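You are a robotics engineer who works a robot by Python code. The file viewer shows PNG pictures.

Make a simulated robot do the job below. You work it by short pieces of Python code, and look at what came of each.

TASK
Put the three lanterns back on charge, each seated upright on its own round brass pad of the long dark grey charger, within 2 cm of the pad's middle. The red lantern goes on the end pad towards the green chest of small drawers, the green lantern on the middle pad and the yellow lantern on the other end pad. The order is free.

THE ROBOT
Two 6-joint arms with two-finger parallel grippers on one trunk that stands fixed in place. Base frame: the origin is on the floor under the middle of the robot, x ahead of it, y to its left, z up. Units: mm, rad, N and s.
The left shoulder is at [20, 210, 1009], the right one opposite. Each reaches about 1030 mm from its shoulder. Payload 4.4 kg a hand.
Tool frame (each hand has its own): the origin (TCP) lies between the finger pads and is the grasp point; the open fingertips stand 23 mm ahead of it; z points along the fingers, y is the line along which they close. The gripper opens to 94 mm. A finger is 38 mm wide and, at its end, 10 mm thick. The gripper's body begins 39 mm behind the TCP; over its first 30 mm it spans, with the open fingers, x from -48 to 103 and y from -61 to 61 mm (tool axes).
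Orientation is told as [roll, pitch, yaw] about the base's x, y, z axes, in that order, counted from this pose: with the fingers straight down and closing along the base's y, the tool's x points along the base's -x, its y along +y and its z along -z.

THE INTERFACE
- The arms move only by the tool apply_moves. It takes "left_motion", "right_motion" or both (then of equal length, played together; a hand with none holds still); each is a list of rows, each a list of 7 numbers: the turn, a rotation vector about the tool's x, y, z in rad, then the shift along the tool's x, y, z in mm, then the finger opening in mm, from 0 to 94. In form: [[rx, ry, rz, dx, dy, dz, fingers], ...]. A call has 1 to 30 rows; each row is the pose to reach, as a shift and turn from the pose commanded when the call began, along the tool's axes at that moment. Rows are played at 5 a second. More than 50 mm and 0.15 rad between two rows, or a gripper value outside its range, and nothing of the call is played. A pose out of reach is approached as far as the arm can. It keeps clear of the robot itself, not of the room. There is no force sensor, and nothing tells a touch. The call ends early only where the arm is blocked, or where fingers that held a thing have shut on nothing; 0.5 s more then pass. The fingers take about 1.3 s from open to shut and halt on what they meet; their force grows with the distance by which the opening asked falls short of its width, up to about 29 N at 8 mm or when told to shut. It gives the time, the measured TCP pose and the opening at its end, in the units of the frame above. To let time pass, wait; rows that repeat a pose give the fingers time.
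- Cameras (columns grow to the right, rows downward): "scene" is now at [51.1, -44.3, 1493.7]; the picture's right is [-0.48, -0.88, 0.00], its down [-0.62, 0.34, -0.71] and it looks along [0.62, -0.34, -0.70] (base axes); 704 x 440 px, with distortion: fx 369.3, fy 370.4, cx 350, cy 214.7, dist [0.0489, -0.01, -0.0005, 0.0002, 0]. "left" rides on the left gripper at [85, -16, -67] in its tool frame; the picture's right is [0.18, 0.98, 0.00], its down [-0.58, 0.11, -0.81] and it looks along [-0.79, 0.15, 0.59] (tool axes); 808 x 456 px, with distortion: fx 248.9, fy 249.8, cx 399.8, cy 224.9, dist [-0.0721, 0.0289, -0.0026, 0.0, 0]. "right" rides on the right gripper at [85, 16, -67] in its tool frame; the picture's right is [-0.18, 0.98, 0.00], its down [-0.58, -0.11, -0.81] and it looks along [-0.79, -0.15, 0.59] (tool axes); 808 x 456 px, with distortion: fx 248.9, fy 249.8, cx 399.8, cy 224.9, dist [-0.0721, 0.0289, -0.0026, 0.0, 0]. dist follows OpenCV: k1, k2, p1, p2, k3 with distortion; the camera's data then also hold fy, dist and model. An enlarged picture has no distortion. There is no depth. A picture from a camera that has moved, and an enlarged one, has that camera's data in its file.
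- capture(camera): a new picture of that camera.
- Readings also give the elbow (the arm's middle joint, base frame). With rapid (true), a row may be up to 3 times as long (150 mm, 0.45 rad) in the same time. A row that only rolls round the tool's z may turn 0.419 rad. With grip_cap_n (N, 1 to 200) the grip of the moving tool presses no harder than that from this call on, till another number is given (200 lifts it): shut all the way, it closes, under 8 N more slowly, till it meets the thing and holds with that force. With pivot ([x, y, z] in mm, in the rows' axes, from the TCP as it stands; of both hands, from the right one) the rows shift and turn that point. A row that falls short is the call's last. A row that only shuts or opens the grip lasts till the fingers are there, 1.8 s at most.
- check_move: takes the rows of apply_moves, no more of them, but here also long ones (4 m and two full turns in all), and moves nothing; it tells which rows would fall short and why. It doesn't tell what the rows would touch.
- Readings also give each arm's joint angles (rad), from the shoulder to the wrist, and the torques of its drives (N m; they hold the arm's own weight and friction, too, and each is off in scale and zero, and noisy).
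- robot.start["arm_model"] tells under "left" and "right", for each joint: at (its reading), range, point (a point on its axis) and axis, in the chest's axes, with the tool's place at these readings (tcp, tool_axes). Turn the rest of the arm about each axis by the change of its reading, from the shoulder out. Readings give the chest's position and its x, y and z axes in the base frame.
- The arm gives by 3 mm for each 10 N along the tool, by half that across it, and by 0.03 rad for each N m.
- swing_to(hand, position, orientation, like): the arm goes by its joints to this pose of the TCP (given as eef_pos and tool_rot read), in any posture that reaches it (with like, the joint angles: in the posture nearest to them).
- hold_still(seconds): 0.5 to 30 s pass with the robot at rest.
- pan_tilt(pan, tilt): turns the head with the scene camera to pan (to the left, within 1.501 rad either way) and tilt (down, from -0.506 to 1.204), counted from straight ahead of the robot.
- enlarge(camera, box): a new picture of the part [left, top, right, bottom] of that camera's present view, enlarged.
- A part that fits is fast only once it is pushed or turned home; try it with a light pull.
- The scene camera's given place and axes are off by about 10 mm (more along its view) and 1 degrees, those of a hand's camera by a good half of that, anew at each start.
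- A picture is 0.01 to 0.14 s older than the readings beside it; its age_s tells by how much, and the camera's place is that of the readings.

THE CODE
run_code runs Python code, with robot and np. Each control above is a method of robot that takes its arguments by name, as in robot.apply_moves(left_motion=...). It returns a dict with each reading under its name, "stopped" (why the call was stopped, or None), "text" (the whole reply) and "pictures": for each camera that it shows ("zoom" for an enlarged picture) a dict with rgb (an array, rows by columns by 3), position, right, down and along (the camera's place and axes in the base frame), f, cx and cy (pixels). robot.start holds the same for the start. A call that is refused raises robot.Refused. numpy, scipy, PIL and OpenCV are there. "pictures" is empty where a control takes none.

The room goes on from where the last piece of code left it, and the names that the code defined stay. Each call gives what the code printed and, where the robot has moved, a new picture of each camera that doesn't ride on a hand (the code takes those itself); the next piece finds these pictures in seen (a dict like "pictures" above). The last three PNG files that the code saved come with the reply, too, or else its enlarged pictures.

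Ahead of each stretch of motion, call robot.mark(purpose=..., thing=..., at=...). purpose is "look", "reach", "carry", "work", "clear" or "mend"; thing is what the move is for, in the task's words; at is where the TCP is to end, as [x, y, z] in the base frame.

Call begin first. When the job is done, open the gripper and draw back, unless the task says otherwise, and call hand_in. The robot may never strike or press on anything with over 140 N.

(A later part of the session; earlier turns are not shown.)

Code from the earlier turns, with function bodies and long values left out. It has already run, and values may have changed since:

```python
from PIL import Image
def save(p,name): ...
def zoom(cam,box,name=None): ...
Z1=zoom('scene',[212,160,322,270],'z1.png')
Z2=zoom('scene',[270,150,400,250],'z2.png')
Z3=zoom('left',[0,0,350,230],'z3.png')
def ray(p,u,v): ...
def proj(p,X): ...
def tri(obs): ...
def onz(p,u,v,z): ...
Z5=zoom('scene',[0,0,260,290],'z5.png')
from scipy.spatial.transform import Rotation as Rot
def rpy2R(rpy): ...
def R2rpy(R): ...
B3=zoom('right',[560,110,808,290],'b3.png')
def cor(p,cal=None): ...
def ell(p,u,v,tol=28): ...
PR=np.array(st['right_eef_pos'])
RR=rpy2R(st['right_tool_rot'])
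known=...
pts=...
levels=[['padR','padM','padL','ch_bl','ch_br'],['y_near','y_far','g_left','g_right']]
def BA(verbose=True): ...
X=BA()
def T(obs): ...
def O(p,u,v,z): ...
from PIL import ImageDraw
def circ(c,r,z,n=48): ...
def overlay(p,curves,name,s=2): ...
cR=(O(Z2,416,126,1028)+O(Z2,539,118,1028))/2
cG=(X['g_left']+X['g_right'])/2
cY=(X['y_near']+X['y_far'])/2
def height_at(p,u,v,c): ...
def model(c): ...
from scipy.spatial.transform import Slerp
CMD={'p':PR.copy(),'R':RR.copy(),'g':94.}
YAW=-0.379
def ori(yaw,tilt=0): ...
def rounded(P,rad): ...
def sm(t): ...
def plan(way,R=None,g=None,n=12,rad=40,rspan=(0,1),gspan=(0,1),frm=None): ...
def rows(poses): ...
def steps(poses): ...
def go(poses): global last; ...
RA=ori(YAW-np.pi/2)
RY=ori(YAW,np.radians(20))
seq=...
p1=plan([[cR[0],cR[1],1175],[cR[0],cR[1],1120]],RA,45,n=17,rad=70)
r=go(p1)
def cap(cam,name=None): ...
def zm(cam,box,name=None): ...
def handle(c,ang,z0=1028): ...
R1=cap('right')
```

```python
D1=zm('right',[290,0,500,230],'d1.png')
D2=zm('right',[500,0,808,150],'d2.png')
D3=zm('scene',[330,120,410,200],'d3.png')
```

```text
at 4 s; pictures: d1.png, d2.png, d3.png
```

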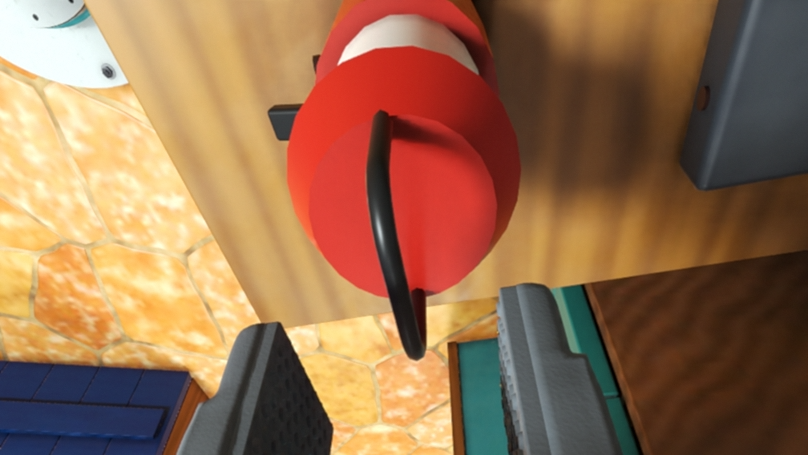

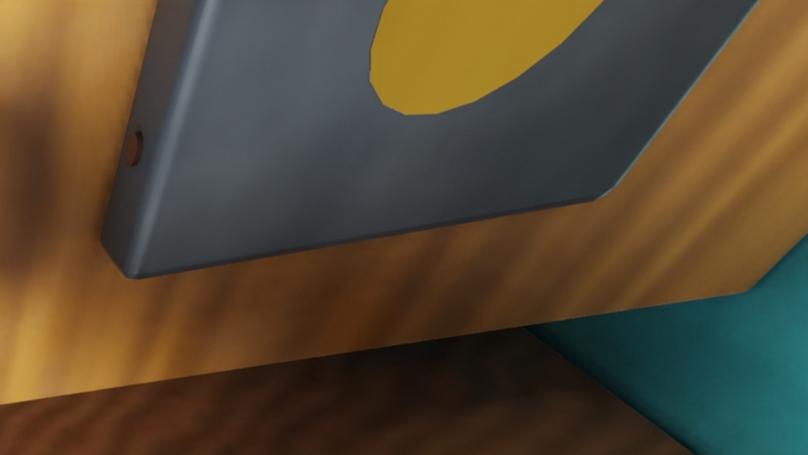

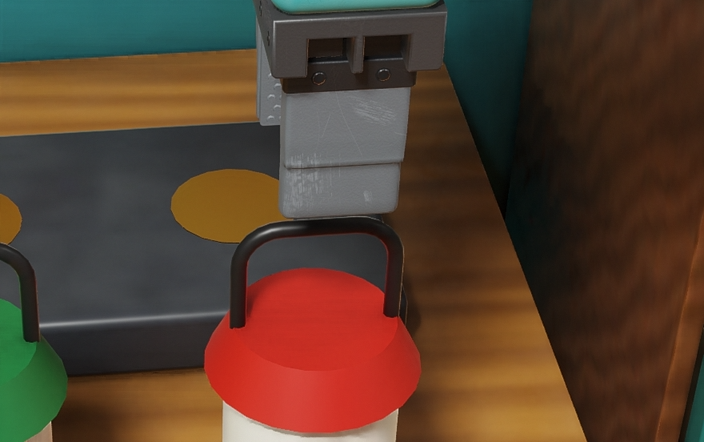

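```python
pts['r_left']=[(D3,237,325),(D1,383,120)]
pts['r_right']=[(D3,391,314),(D1,418,295)]
pts['cnt_br'].append((D2,748,292)); pts['ch_br'].append((D2,604,199))
pts['r_sw']=[(Z2,487,393),(D1,273,123)]
P1=np.array(r['right_eef_pos']);Rm=rpy2R(r['right_tool_rot'])
known+= [(P1+Rm@[19,22.6,23],[(D1,500,288),(D3,262,125)]),(P1+Rm@[19,-22.6,23],[(D1,280,322)]),(P1+Rm@[-19,-22.6,23],[(D1,333,428)]),(P1+Rm@[0,-31.6,22],[(D3,340,217)])]
levels[1]+=['r_left','r_right']
X=BA()
for P,ob in known: print([np.round(proj(cor(p),P)[0]-[u,v],1).tolist() for p,u,v in ob])
cR=(X['r_left']+X['r_right'])/2; cG=(X['g_left']+X['g_right'])/2; cY=(X['y_near']+X['y_far'])/2
print(cR,cG,cY)
for a,b in (('r_left','r_right'),('g_left','g_right'),('y_far','y_near'),('padL','padR')):
    d=X[a]-X[b];print(a,np.arctan2(d[1],d[0]),np.linalg.norm(d))
print('bars',height_at(Z2,183,69,cG),height_at(Z2,480,48,cR))
def model(c,dz=0): 
    z=c[2]+dz
    return [circ(c,40,z-138),circ(c,40,z-88),circ(c,40,z-20),circ(c,30,z)]
overlay(R1,model(cR)+handle(cR,YAW+np.pi/2,cR[2])+[circ(X['padR'],28,X['padR'][2])],'o1.png')
overlay(Z2,model(cR)+model(cG)+handle(cR,YAW+np.pi/2,cR[2])+[circ(X['padR'],28,X['padR'][2]),circ(X['padM'],28,X['padR'][2])],'o2.png')
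```

```text
cost 21.11909256539015
scene [  0.4  13.2 -12.7] [ 0.35  0.82 -0.62]
left [-3.8 -0.7  9.9] [-0.53 -0.09 -0.13]
right [ 1.4 -1.5 11.4] [ 0.62  0.18 -0.29]
padR [ 732.4 -427.3  922.4] [[-0.0, 2.2], [-1.0, 0.8], [1.1, -1.0]]
padM [ 781.6 -306.5  922.1] [[-0.7, 0.5], [-0.6, -0.1]]
padL [ 828.8 -185.   922.1] [[-0.5, 0.3], [-0.6, -0.2]]
cnt_br [ 865.2 -629.2  886.6] [[-0.7, -1.1], [-0.4, -1.0], [0.7, 0.2], [-0.5, 0.6]]
blue [ 851.1 -660.4 1049.3] [[0.3, 1.2], [-0.0, -0.2], [0.1, 1.8]]
redfl [1064.9 -132.2 1047. ] [[-0.0, -0.2], [-0.0, -0.1]]
chest_fl [ 551.4 -554.1 1128.5] [[1.4, 0.9], [1.0, 0.7]]
chest_bl [ 840.7 -670.  1125.3] [[-0.1, -0.3], [-0.0, -0.1]]
ch_bl [ 920.6 -148.8  921.4] [[0.8, -2.1], [2.0, -0.6], [-1.1, 2.1]]
ch_br [ 773.9 -516.1  921.9] [[-0.2, -0.6], [0.0, -0.4], [-0.9, -1.1], [0.6, 0.0]]
y_near [ 558.9 -125.6 1028.2] [[-1.1, -0.5], [-0.6, 0.2]]
y_far [ 611.5 -146.6 1028.6] [[0.6, 0.2], [0.4, -0.1]]
g_left [ 587.9 -200.2 1028.3] [[-0.5, -0.4], [-0.3, 0.1]]
g_right [ 567.2 -252.7 1028.5] [[0.4, -0.4], [0.3, -0.5]]
sw [ 758.3 -109.5  902.5] [[-0.2, 0.7], [-0.4, 0.7]]
key [601.9 -76.2 892.8] [[0.6, -1.1], [0.7, -0.7]]
r_left [ 539.  -321.2 1028.5] [[0.3, 0.2], [0.0, -0.1]]
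r_right [ 518.2 -373.6 1028.6] [[0.5, 1.0], [0.2, -0.3]]
r_sw [ 468.2 -323.   918.5] [[-0.1, 0.0], [0.0, 0.0]]
[[-2.9, -2.6], [-0.1, 1.5]]
[[0.1, -0.5], [-3.1, -0.8]]
[[-3.5, 5.7]]
[[2.9, -0.3], [-3.9, -0.6]]
[[1.4, 4.4]]
[[-4.0, 2.3], [0.7, -0.9]]
[[1.2, -1.1], [-2.2, -0.4]]
[[1.0, 1.5], [-0.9, -2.3]]
[[0.8, -3.3], [-1.5, 3.7]]
[[3.4, -4.0]]
[[5.3, 1.6]]
[[-0.1, -2.6]]
[ 528.58623799 -347.37308261 1028.55654946] [ 577.56641869 -226.43208535 1028.42509877] [ 585.22183774 -136.07162976 1028.38447824]
r_left 1.1921786035042212 56.3542385724315
g_left 1.1949308640485188 56.48879239110769
y_far -0.3806381890062669 56.61385280784464
padL 1.1919539686938716 260.80355559537554
bars [ 577.1 -227.7 1068.3] [ 528.9 -346.9 1070.5]
at 4 s; pictures: o1.png, o2.png
```

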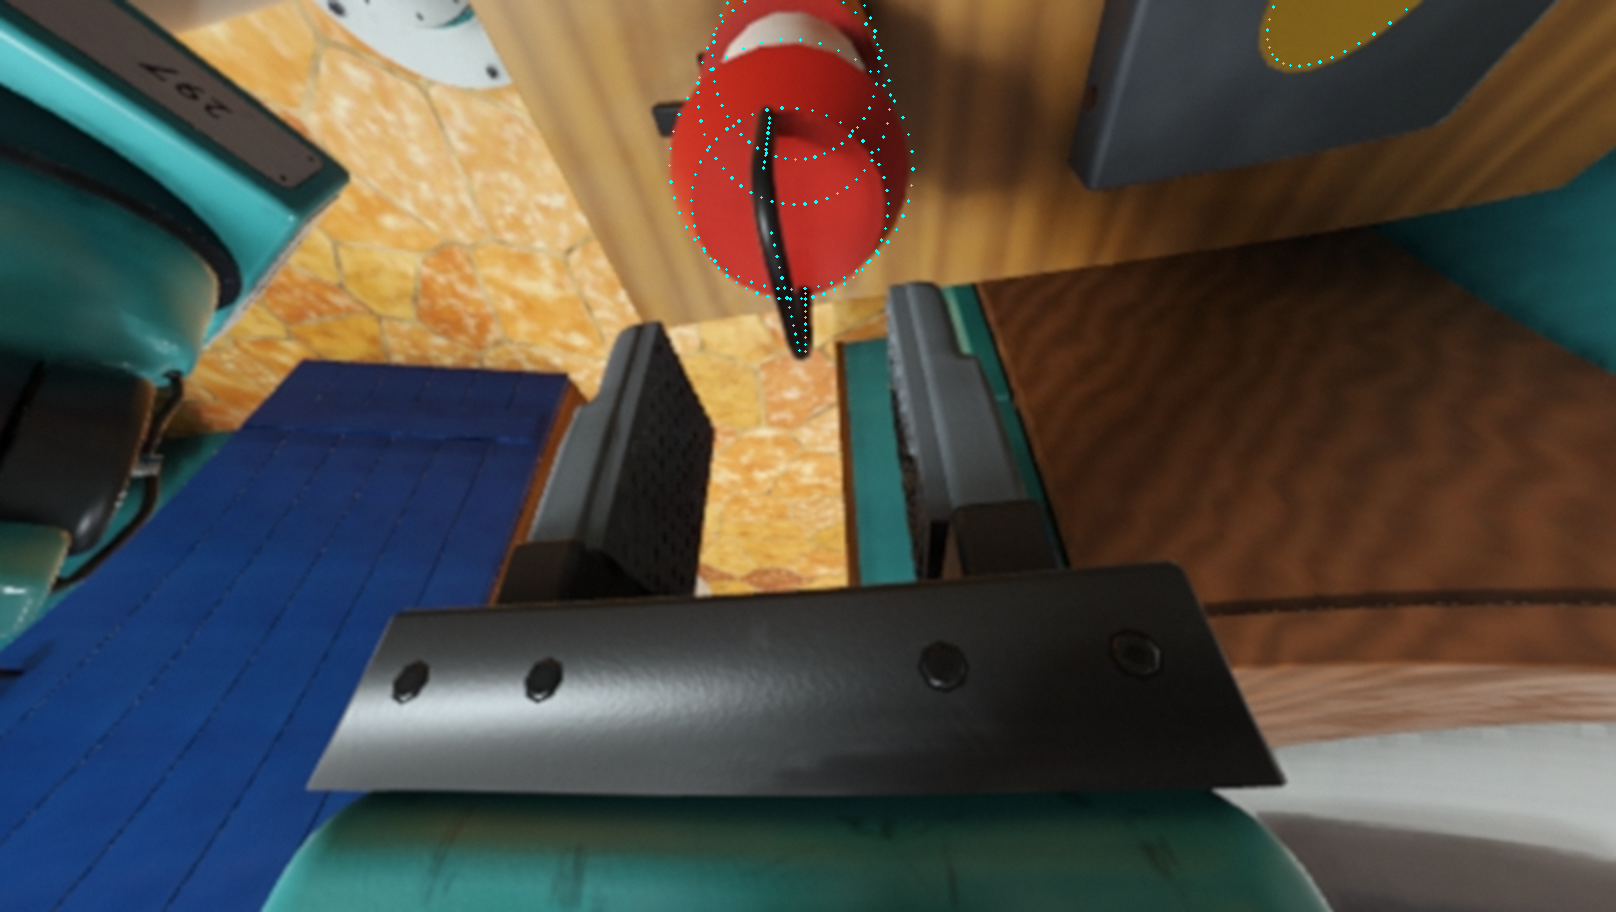

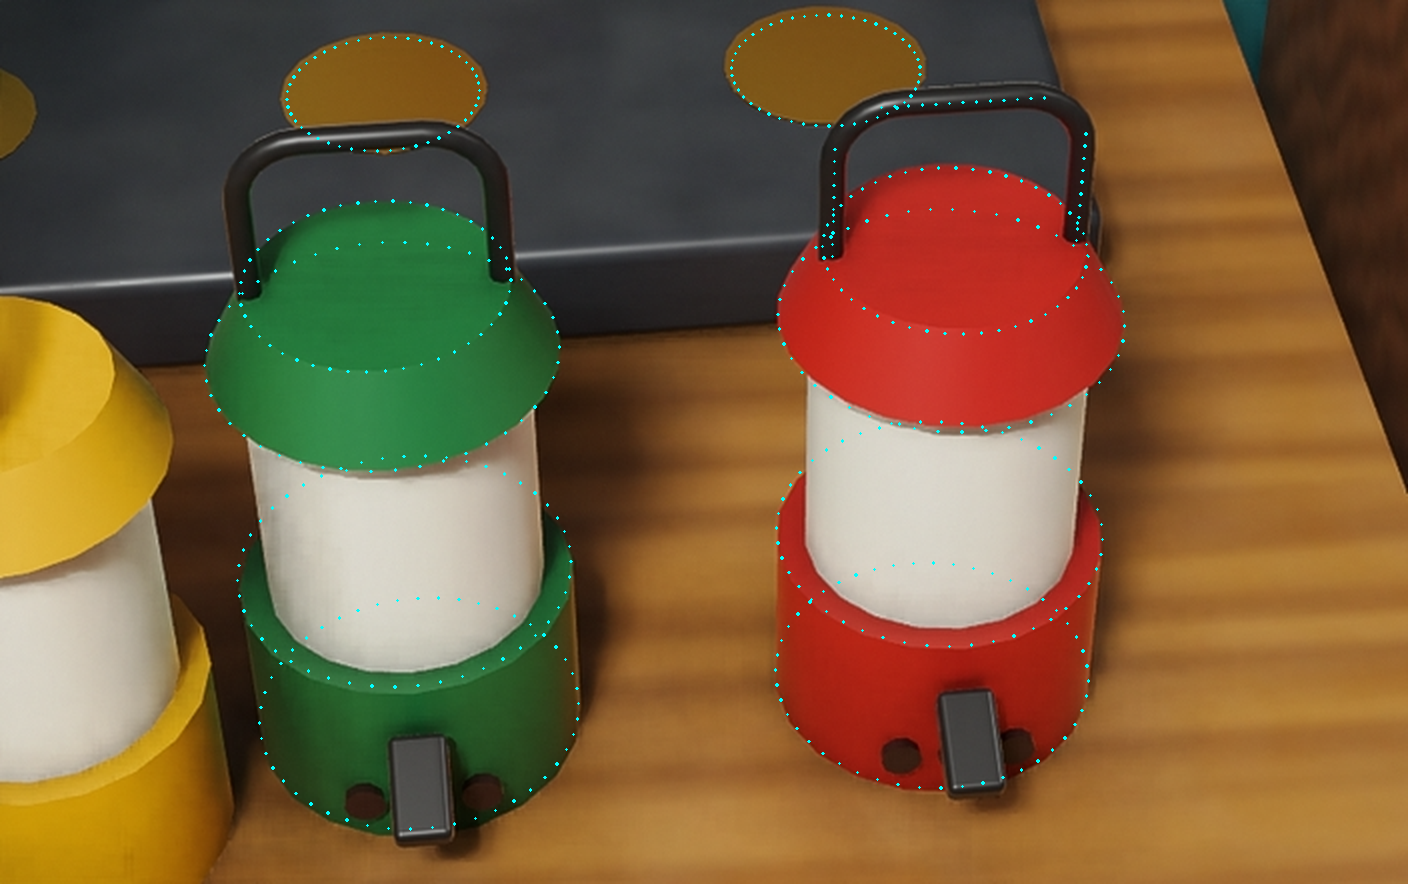

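```python
gR=np.array([528.6,-347.3,1063.])
robot.mark(purpose='reach',thing='red lantern',at=gR.tolist())
p=plan([gR],g=32,n=6)+[(gR,RA,0)]
r=go(p);grip=r
R2=cap('right','r2.png');C2=zm('scene',[310,130,420,250],'c2.png')
```

```text
stopped None t 5.9 cmd [ 528.6 -347.3 1063. ] [ 0.    0.   -1.95] meas [530.2, -346.7, 1062.4] [0.003, -0.001, -1.948] gap 5.8 q [-0.03, 0.29, 0.0, 1.946, -0.435, 0.962, 2.239] tau [-8.32, -21.2, 0.57, -9.13, -0.96, -0.29, -0.02]
at 6 s; pictures: scene, r2.png, c2.png
```

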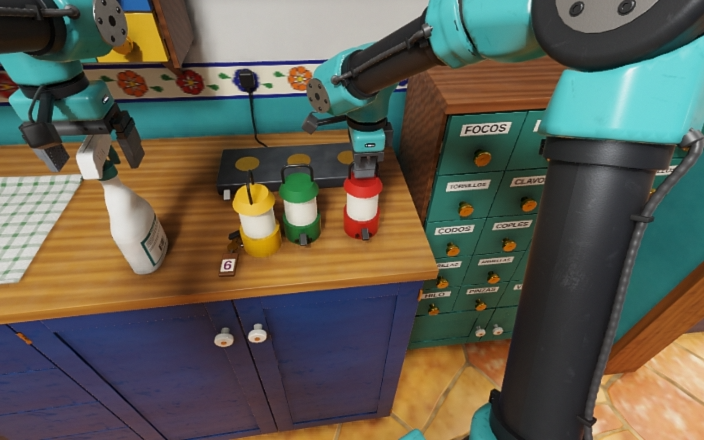

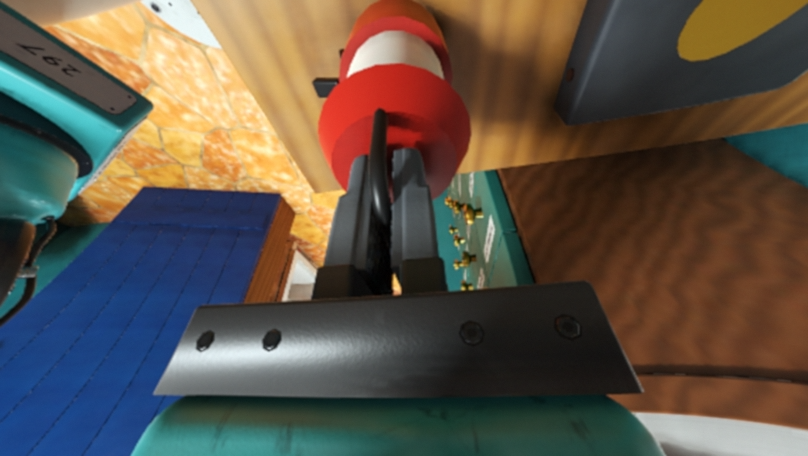

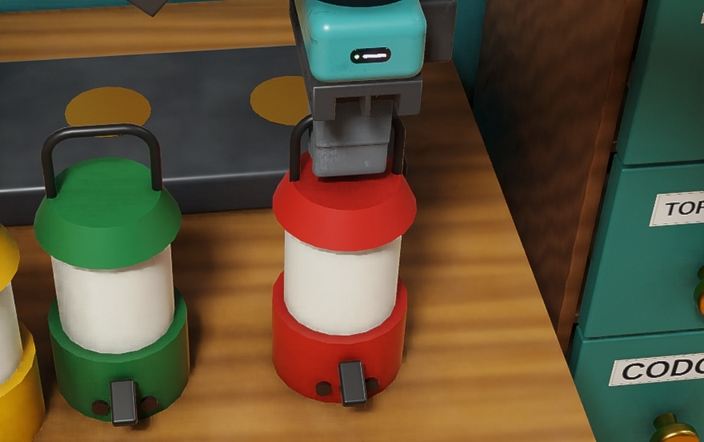

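```python
tR=np.array([732.5,-427.4,1096.])
robot.mark(purpose='carry',thing='red lantern',at=tR.tolist())
p=plan([[*gR[:2],1140],[*tR[:2],1140],[*tR[:2],1109]],n=16,rad=45)
print(steps(p))
r=go(p)
R3=cap('right');C3=zm('scene',[295,65,405,185],'c3.png')
c=np.array(r['right_eef_pos'])+[0,0,1028.5-1062.4]
overlay(R3,model(c)+[circ(X['padR'],30,X['padR'][2])],'o1.png')
overlay(C3,model(c)+[circ(X['padR'],30,X['padR'][2])],'o2.png')
```

```text
(np.float64(27.6), 0.0)
stopped None t 9.5 cmd [ 732.5 -427.4 1109. ] [ 0.    0.   -1.95] meas [732.7, -427.4, 1108.0] [0.003, -0.001, -1.948] gap 5.6 q [0.059, 0.726, 0.0, 0.99, -0.358, 1.412, 1.943] tau [-14.15, -37.35, 0.66, -10.67, -1.27, -0.25, 0.02]
at 10 s; pictures: scene, c3.png, o1.png, o2.png
```

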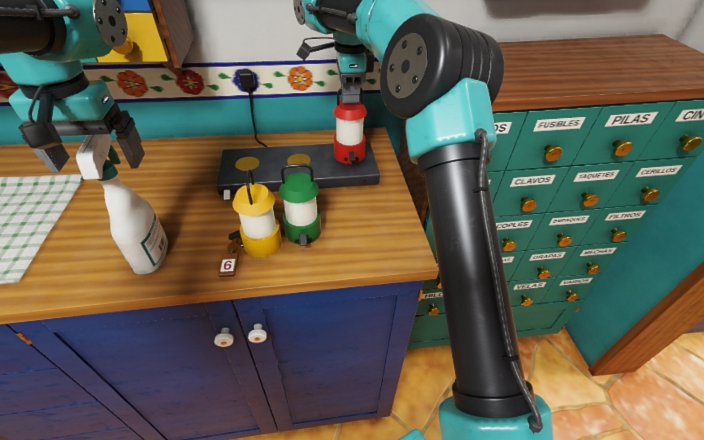

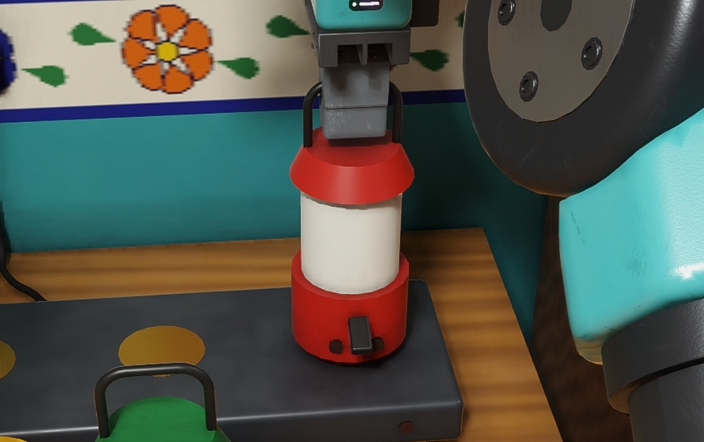

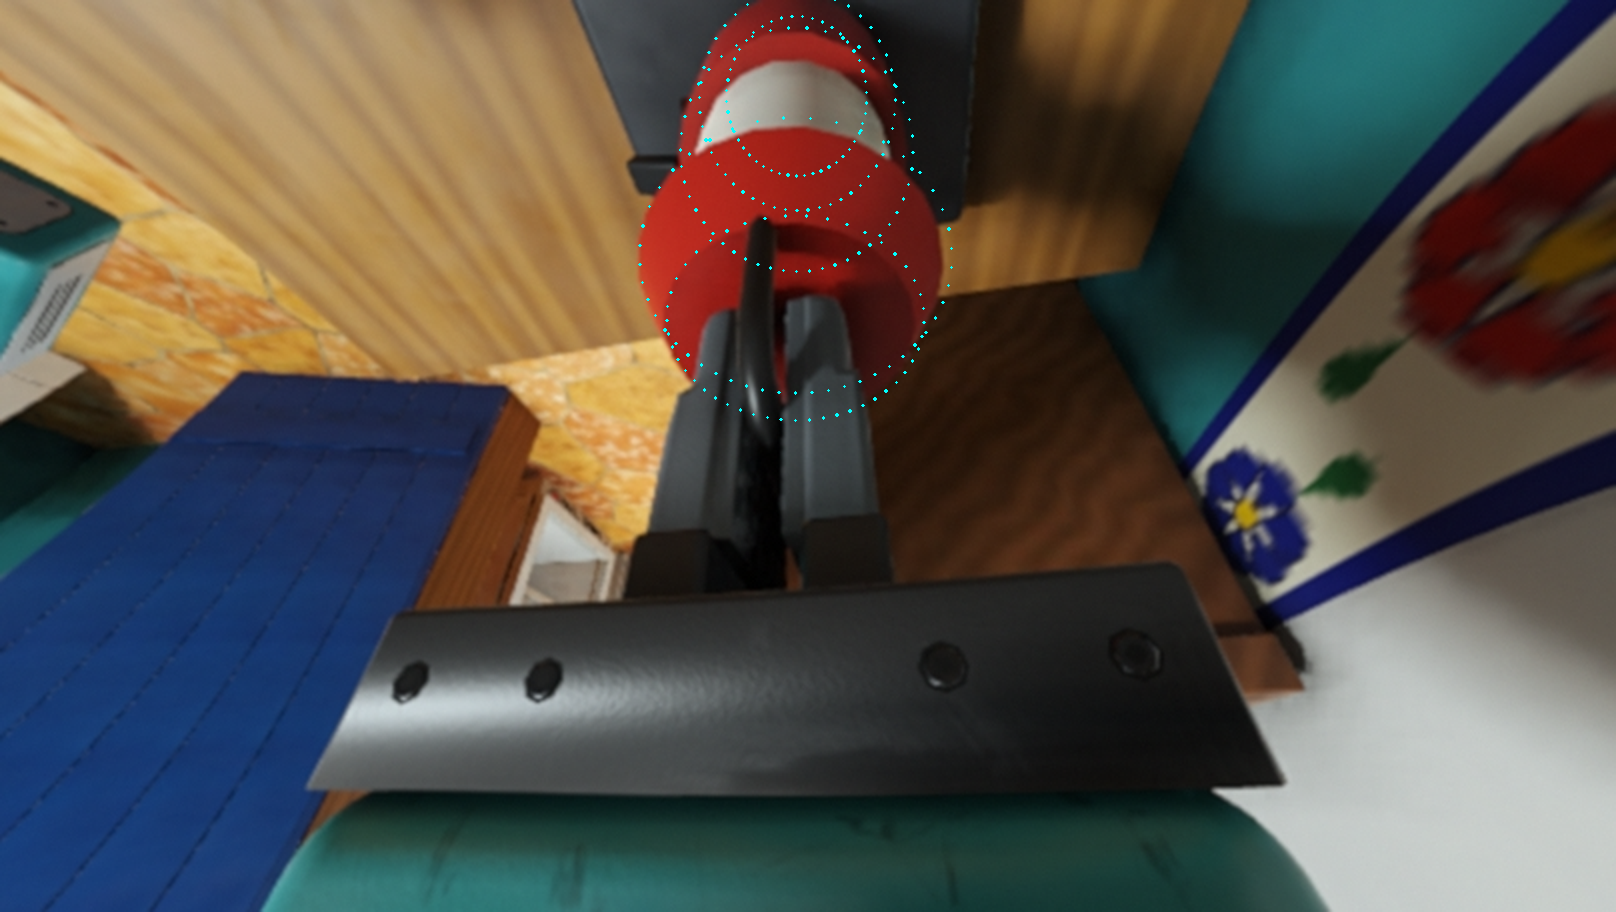

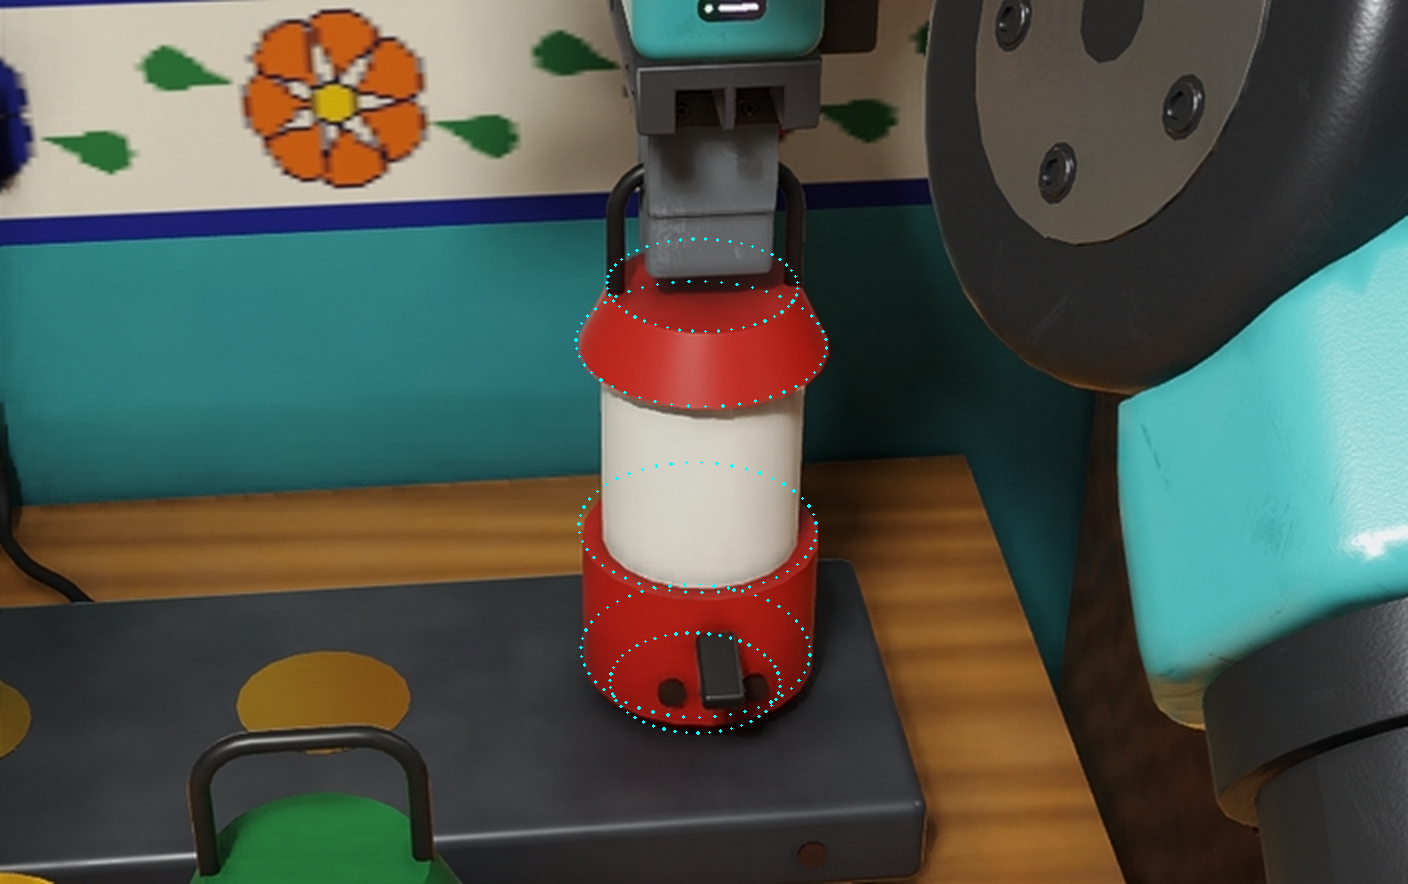

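```python
tR=np.array([733.2,-426.6,1096.5])
r=go(plan([tR],n=4))
R4=cap('right','r4.png');C4=zm('scene',[295,75,405,195],'c4.png')
overlay(C4,[circ(X['padR'],40,X['padR'][2])],'o2.png')
```

```text
stopped None t 10.6 cmd [ 733.2 -426.6 1096.5] [ 0.    0.   -1.95] meas [733.4, -425.2, 1097.2] [0.003, -0.001, -1.948] gap 5.6 q [0.063, 0.73, 0.0, 1.009, -0.358, 1.389, 1.948] tau [-11.36, -34.09, 0.66, -8.99, -0.76, -0.12, -0.06]
at 11 s; pictures: scene, r4.png, c4.png, o2.png
```

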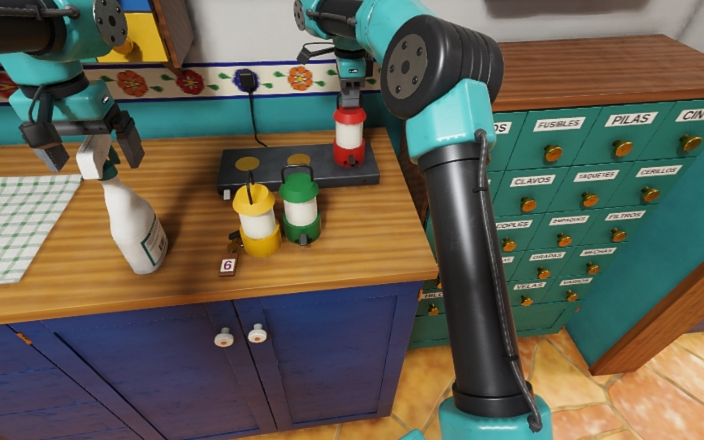

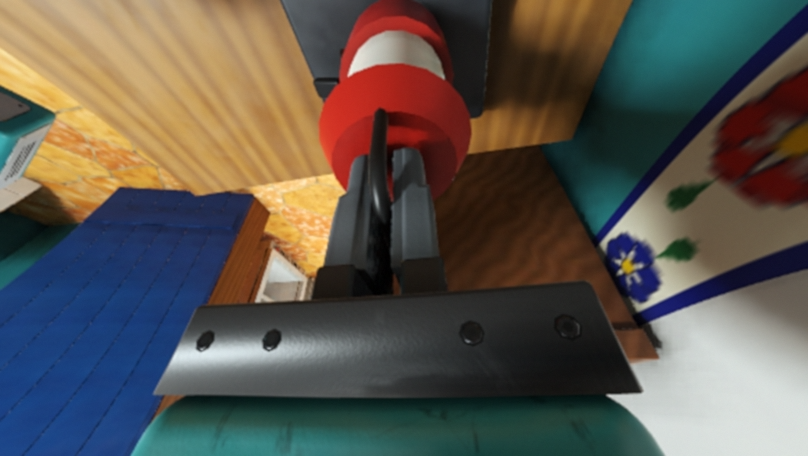

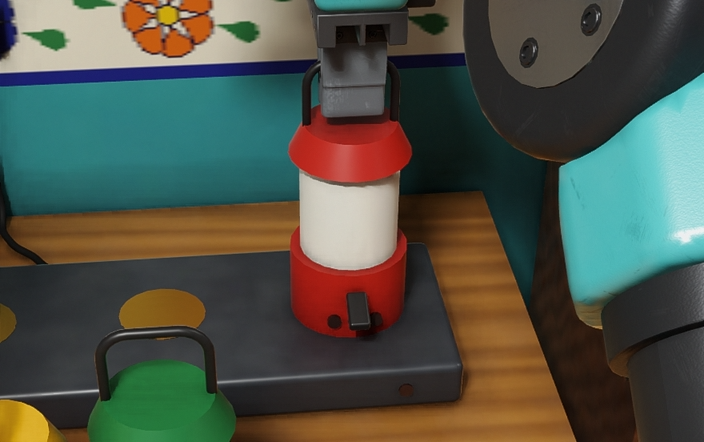

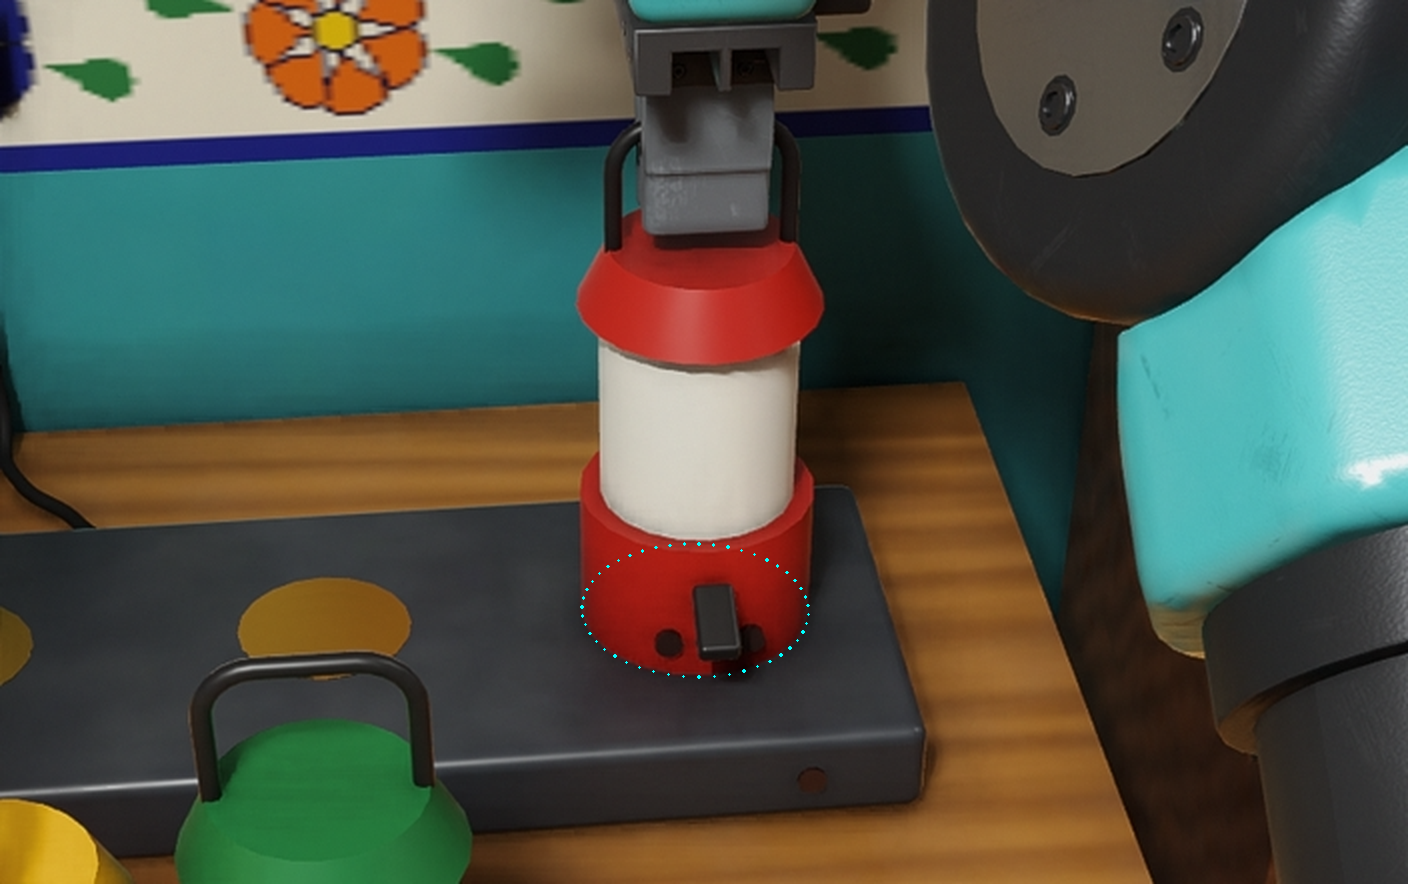

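```python
robot.mark(purpose='clear',thing='red lantern',at=[*map(float,tR[:2]),1150.])
go([(tR,RA,40)]+plan([[*tR[:2],1150]],n=4,frm={'p':tR,'R':RA,'g':40}))
gG=np.array([577.0,-226.6,1063.])
robot.mark(purpose='reach',thing='green lantern',at=gG.tolist())
p=plan([[*gG[:2],1155],[*gG[:2],1115]],n=11,rad=35);print(steps(p))
r=go(p)
R5=cap('right');C5=zm('scene',[220,80,410,260],'c5.png')
cR2=X['padR']+[0,0,140]
overlay(R5,model(cG)+handle(cG,YAW+np.pi/2,cG[2])+[circ(X['padM'],30,X['padR'][2])]+model(cR2),'o1.png')
D5=zm('right',[290,0,500,230],'d5.png')
```

```text
stopped None t 12.4 cmd [ 733.2 -426.6 1150. ] [ 0.    0.   -1.95] meas [734.6, -426.6, 1149.5] [0.003, -0.001, -1.948] gap 39.7 q [0.04, 0.737, 0.0, 0.866, -0.353, 1.525, 1.922] tau [-12.71, -35.07, 0.18, -9.45, -1.17, -0.26, 0.0]
(np.float64(38.1), 0.0)
stopped None t 15.0 cmd [ 577.  -226.6 1115. ] [ 0.    0.   -1.95] meas [577.7, -225.0, 1114.8] [0.003, -0.001, -1.948] gap 39.7 q [-0.264, 0.384, 0.0, 1.77, -0.382, 1.112, 2.403] tau [-10.12, -22.95, 0.42, -8.72, -0.95, -0.36, 0.01]
at 15 s; pictures: scene, c5.png, o1.png, d5.png
```

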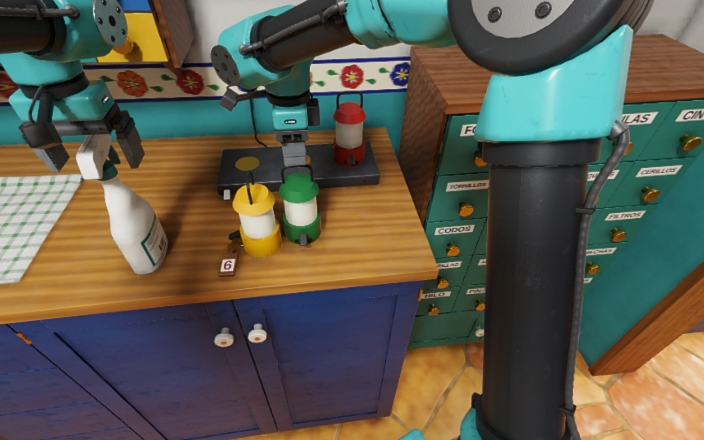

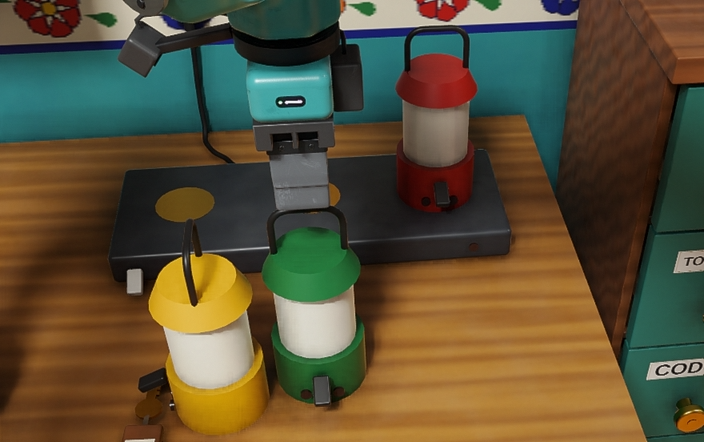

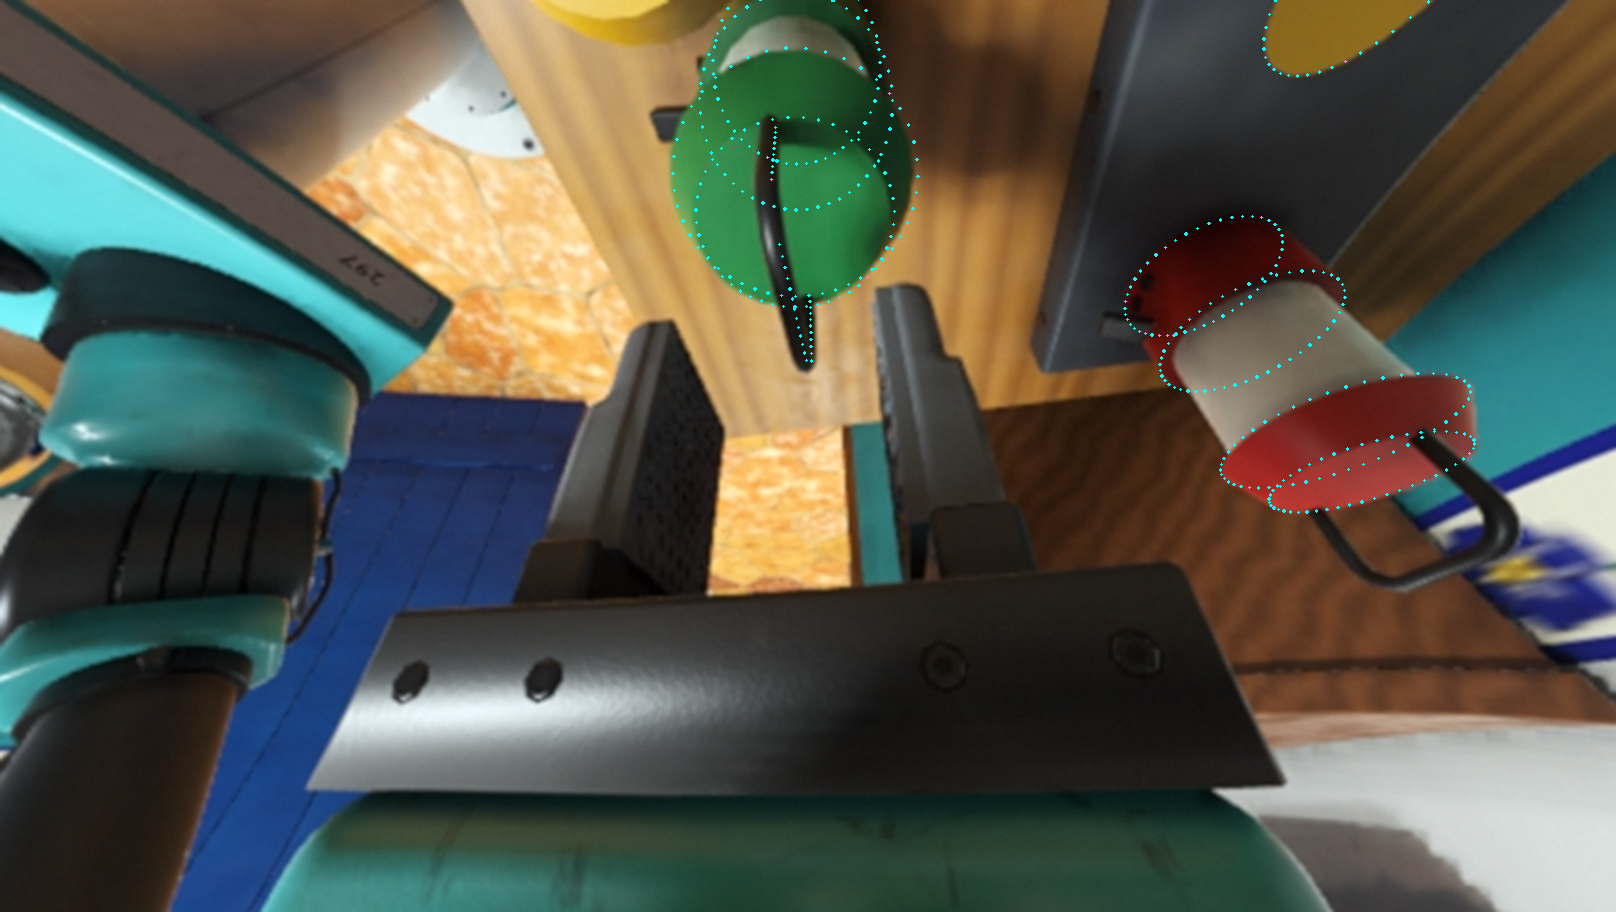

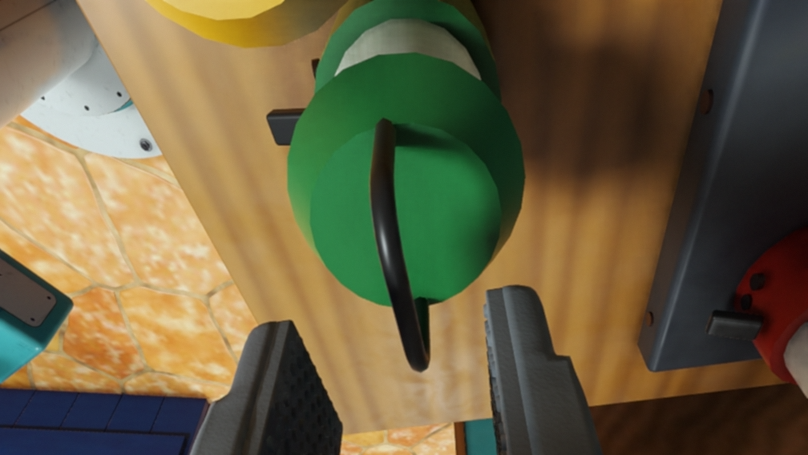

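```python
gG=np.array([575.8,-226.8,1063.])
robot.mark(purpose='reach',thing='green lantern',at=gG.tolist())
r=go(plan([gG],g=32,n=5)+[(gG,RA,0)]);grip=r
R6=cap('right','r6.png');C6=zm('scene',[235,130,365,260],'c6.png')
```

```text
stopped None t 17.0 cmd [ 575.8 -226.8 1063. ] [ 0.    0.   -1.95] meas [576.5, -225.3, 1062.5] [0.0, -0.004, -1.948] gap 5.8 q [-0.23, 0.422, 0.0, 1.854, -0.414, 0.991, 2.429] tau [-9.92, -23.49, 0.12, -8.83, -0.84, -0.18, 0.02]
at 17 s; pictures: scene, r6.png, c6.png
```

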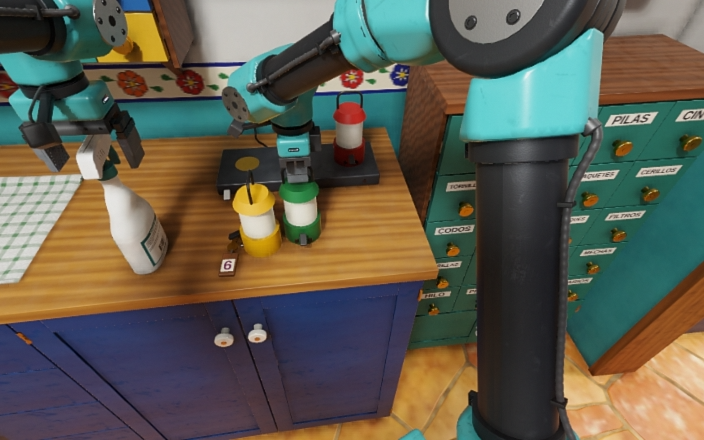

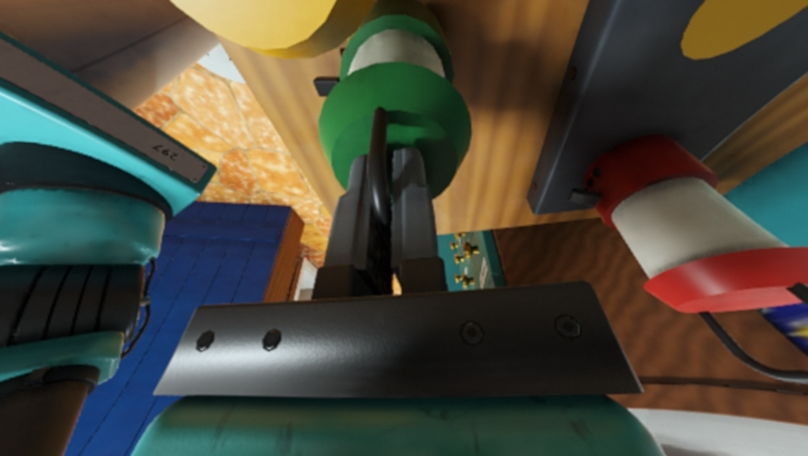

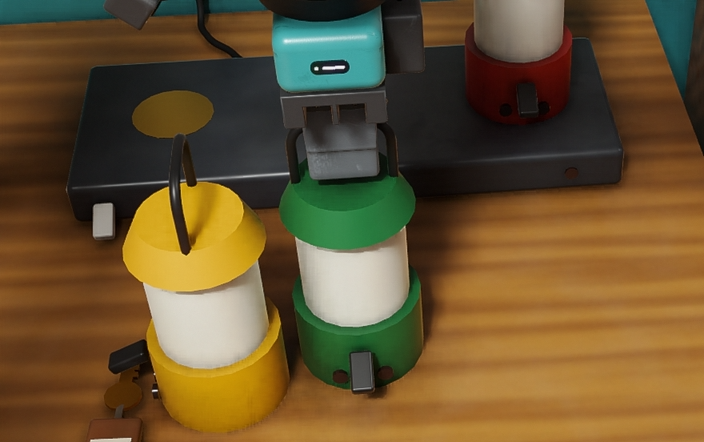

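```python
tG=np.array([781.6,-306.6,1096.])
robot.mark(purpose='carry',thing='green lantern',at=tG.tolist())
p=plan([[*gG[:2],1140],[*tG[:2],1140],tG],n=19,rad=[45,30]);print(steps(p))
r=go(p)
R7=cap('right');C7=zm('scene',[245,75,385,200],'c7.png')
overlay(R7,model(X['padM']+[0,0,140]),'o1.png')
overlay(C7,[circ(X['padM'],40,X['padR'][2]),circ(X['padR'],40,X['padR'][2])],'o2.png')
print('shelf tip',T([(Z5,288,112),(B3,668,310)]))
```

```text
(np.float64(24.7), 0.0)
stopped None t 21.1 cmd [ 781.6 -306.6 1096. ] [ 0.    0.   -1.95] meas [782.7, -305.8, 1096.9] [0.001, 0.0, -1.949] gap 5.6 q [-0.087, 0.869, 0.0, 0.845, -0.353, 1.466, 2.08] tau [-13.73, -37.36, 0.0, -8.42, -1.04, -0.09, 0.0]
shelf tip (array([1092.8, -108.6, 1061.3]), [0.4, 0.4])
at 21 s; pictures: scene, c7.png, o1.png, o2.png
```

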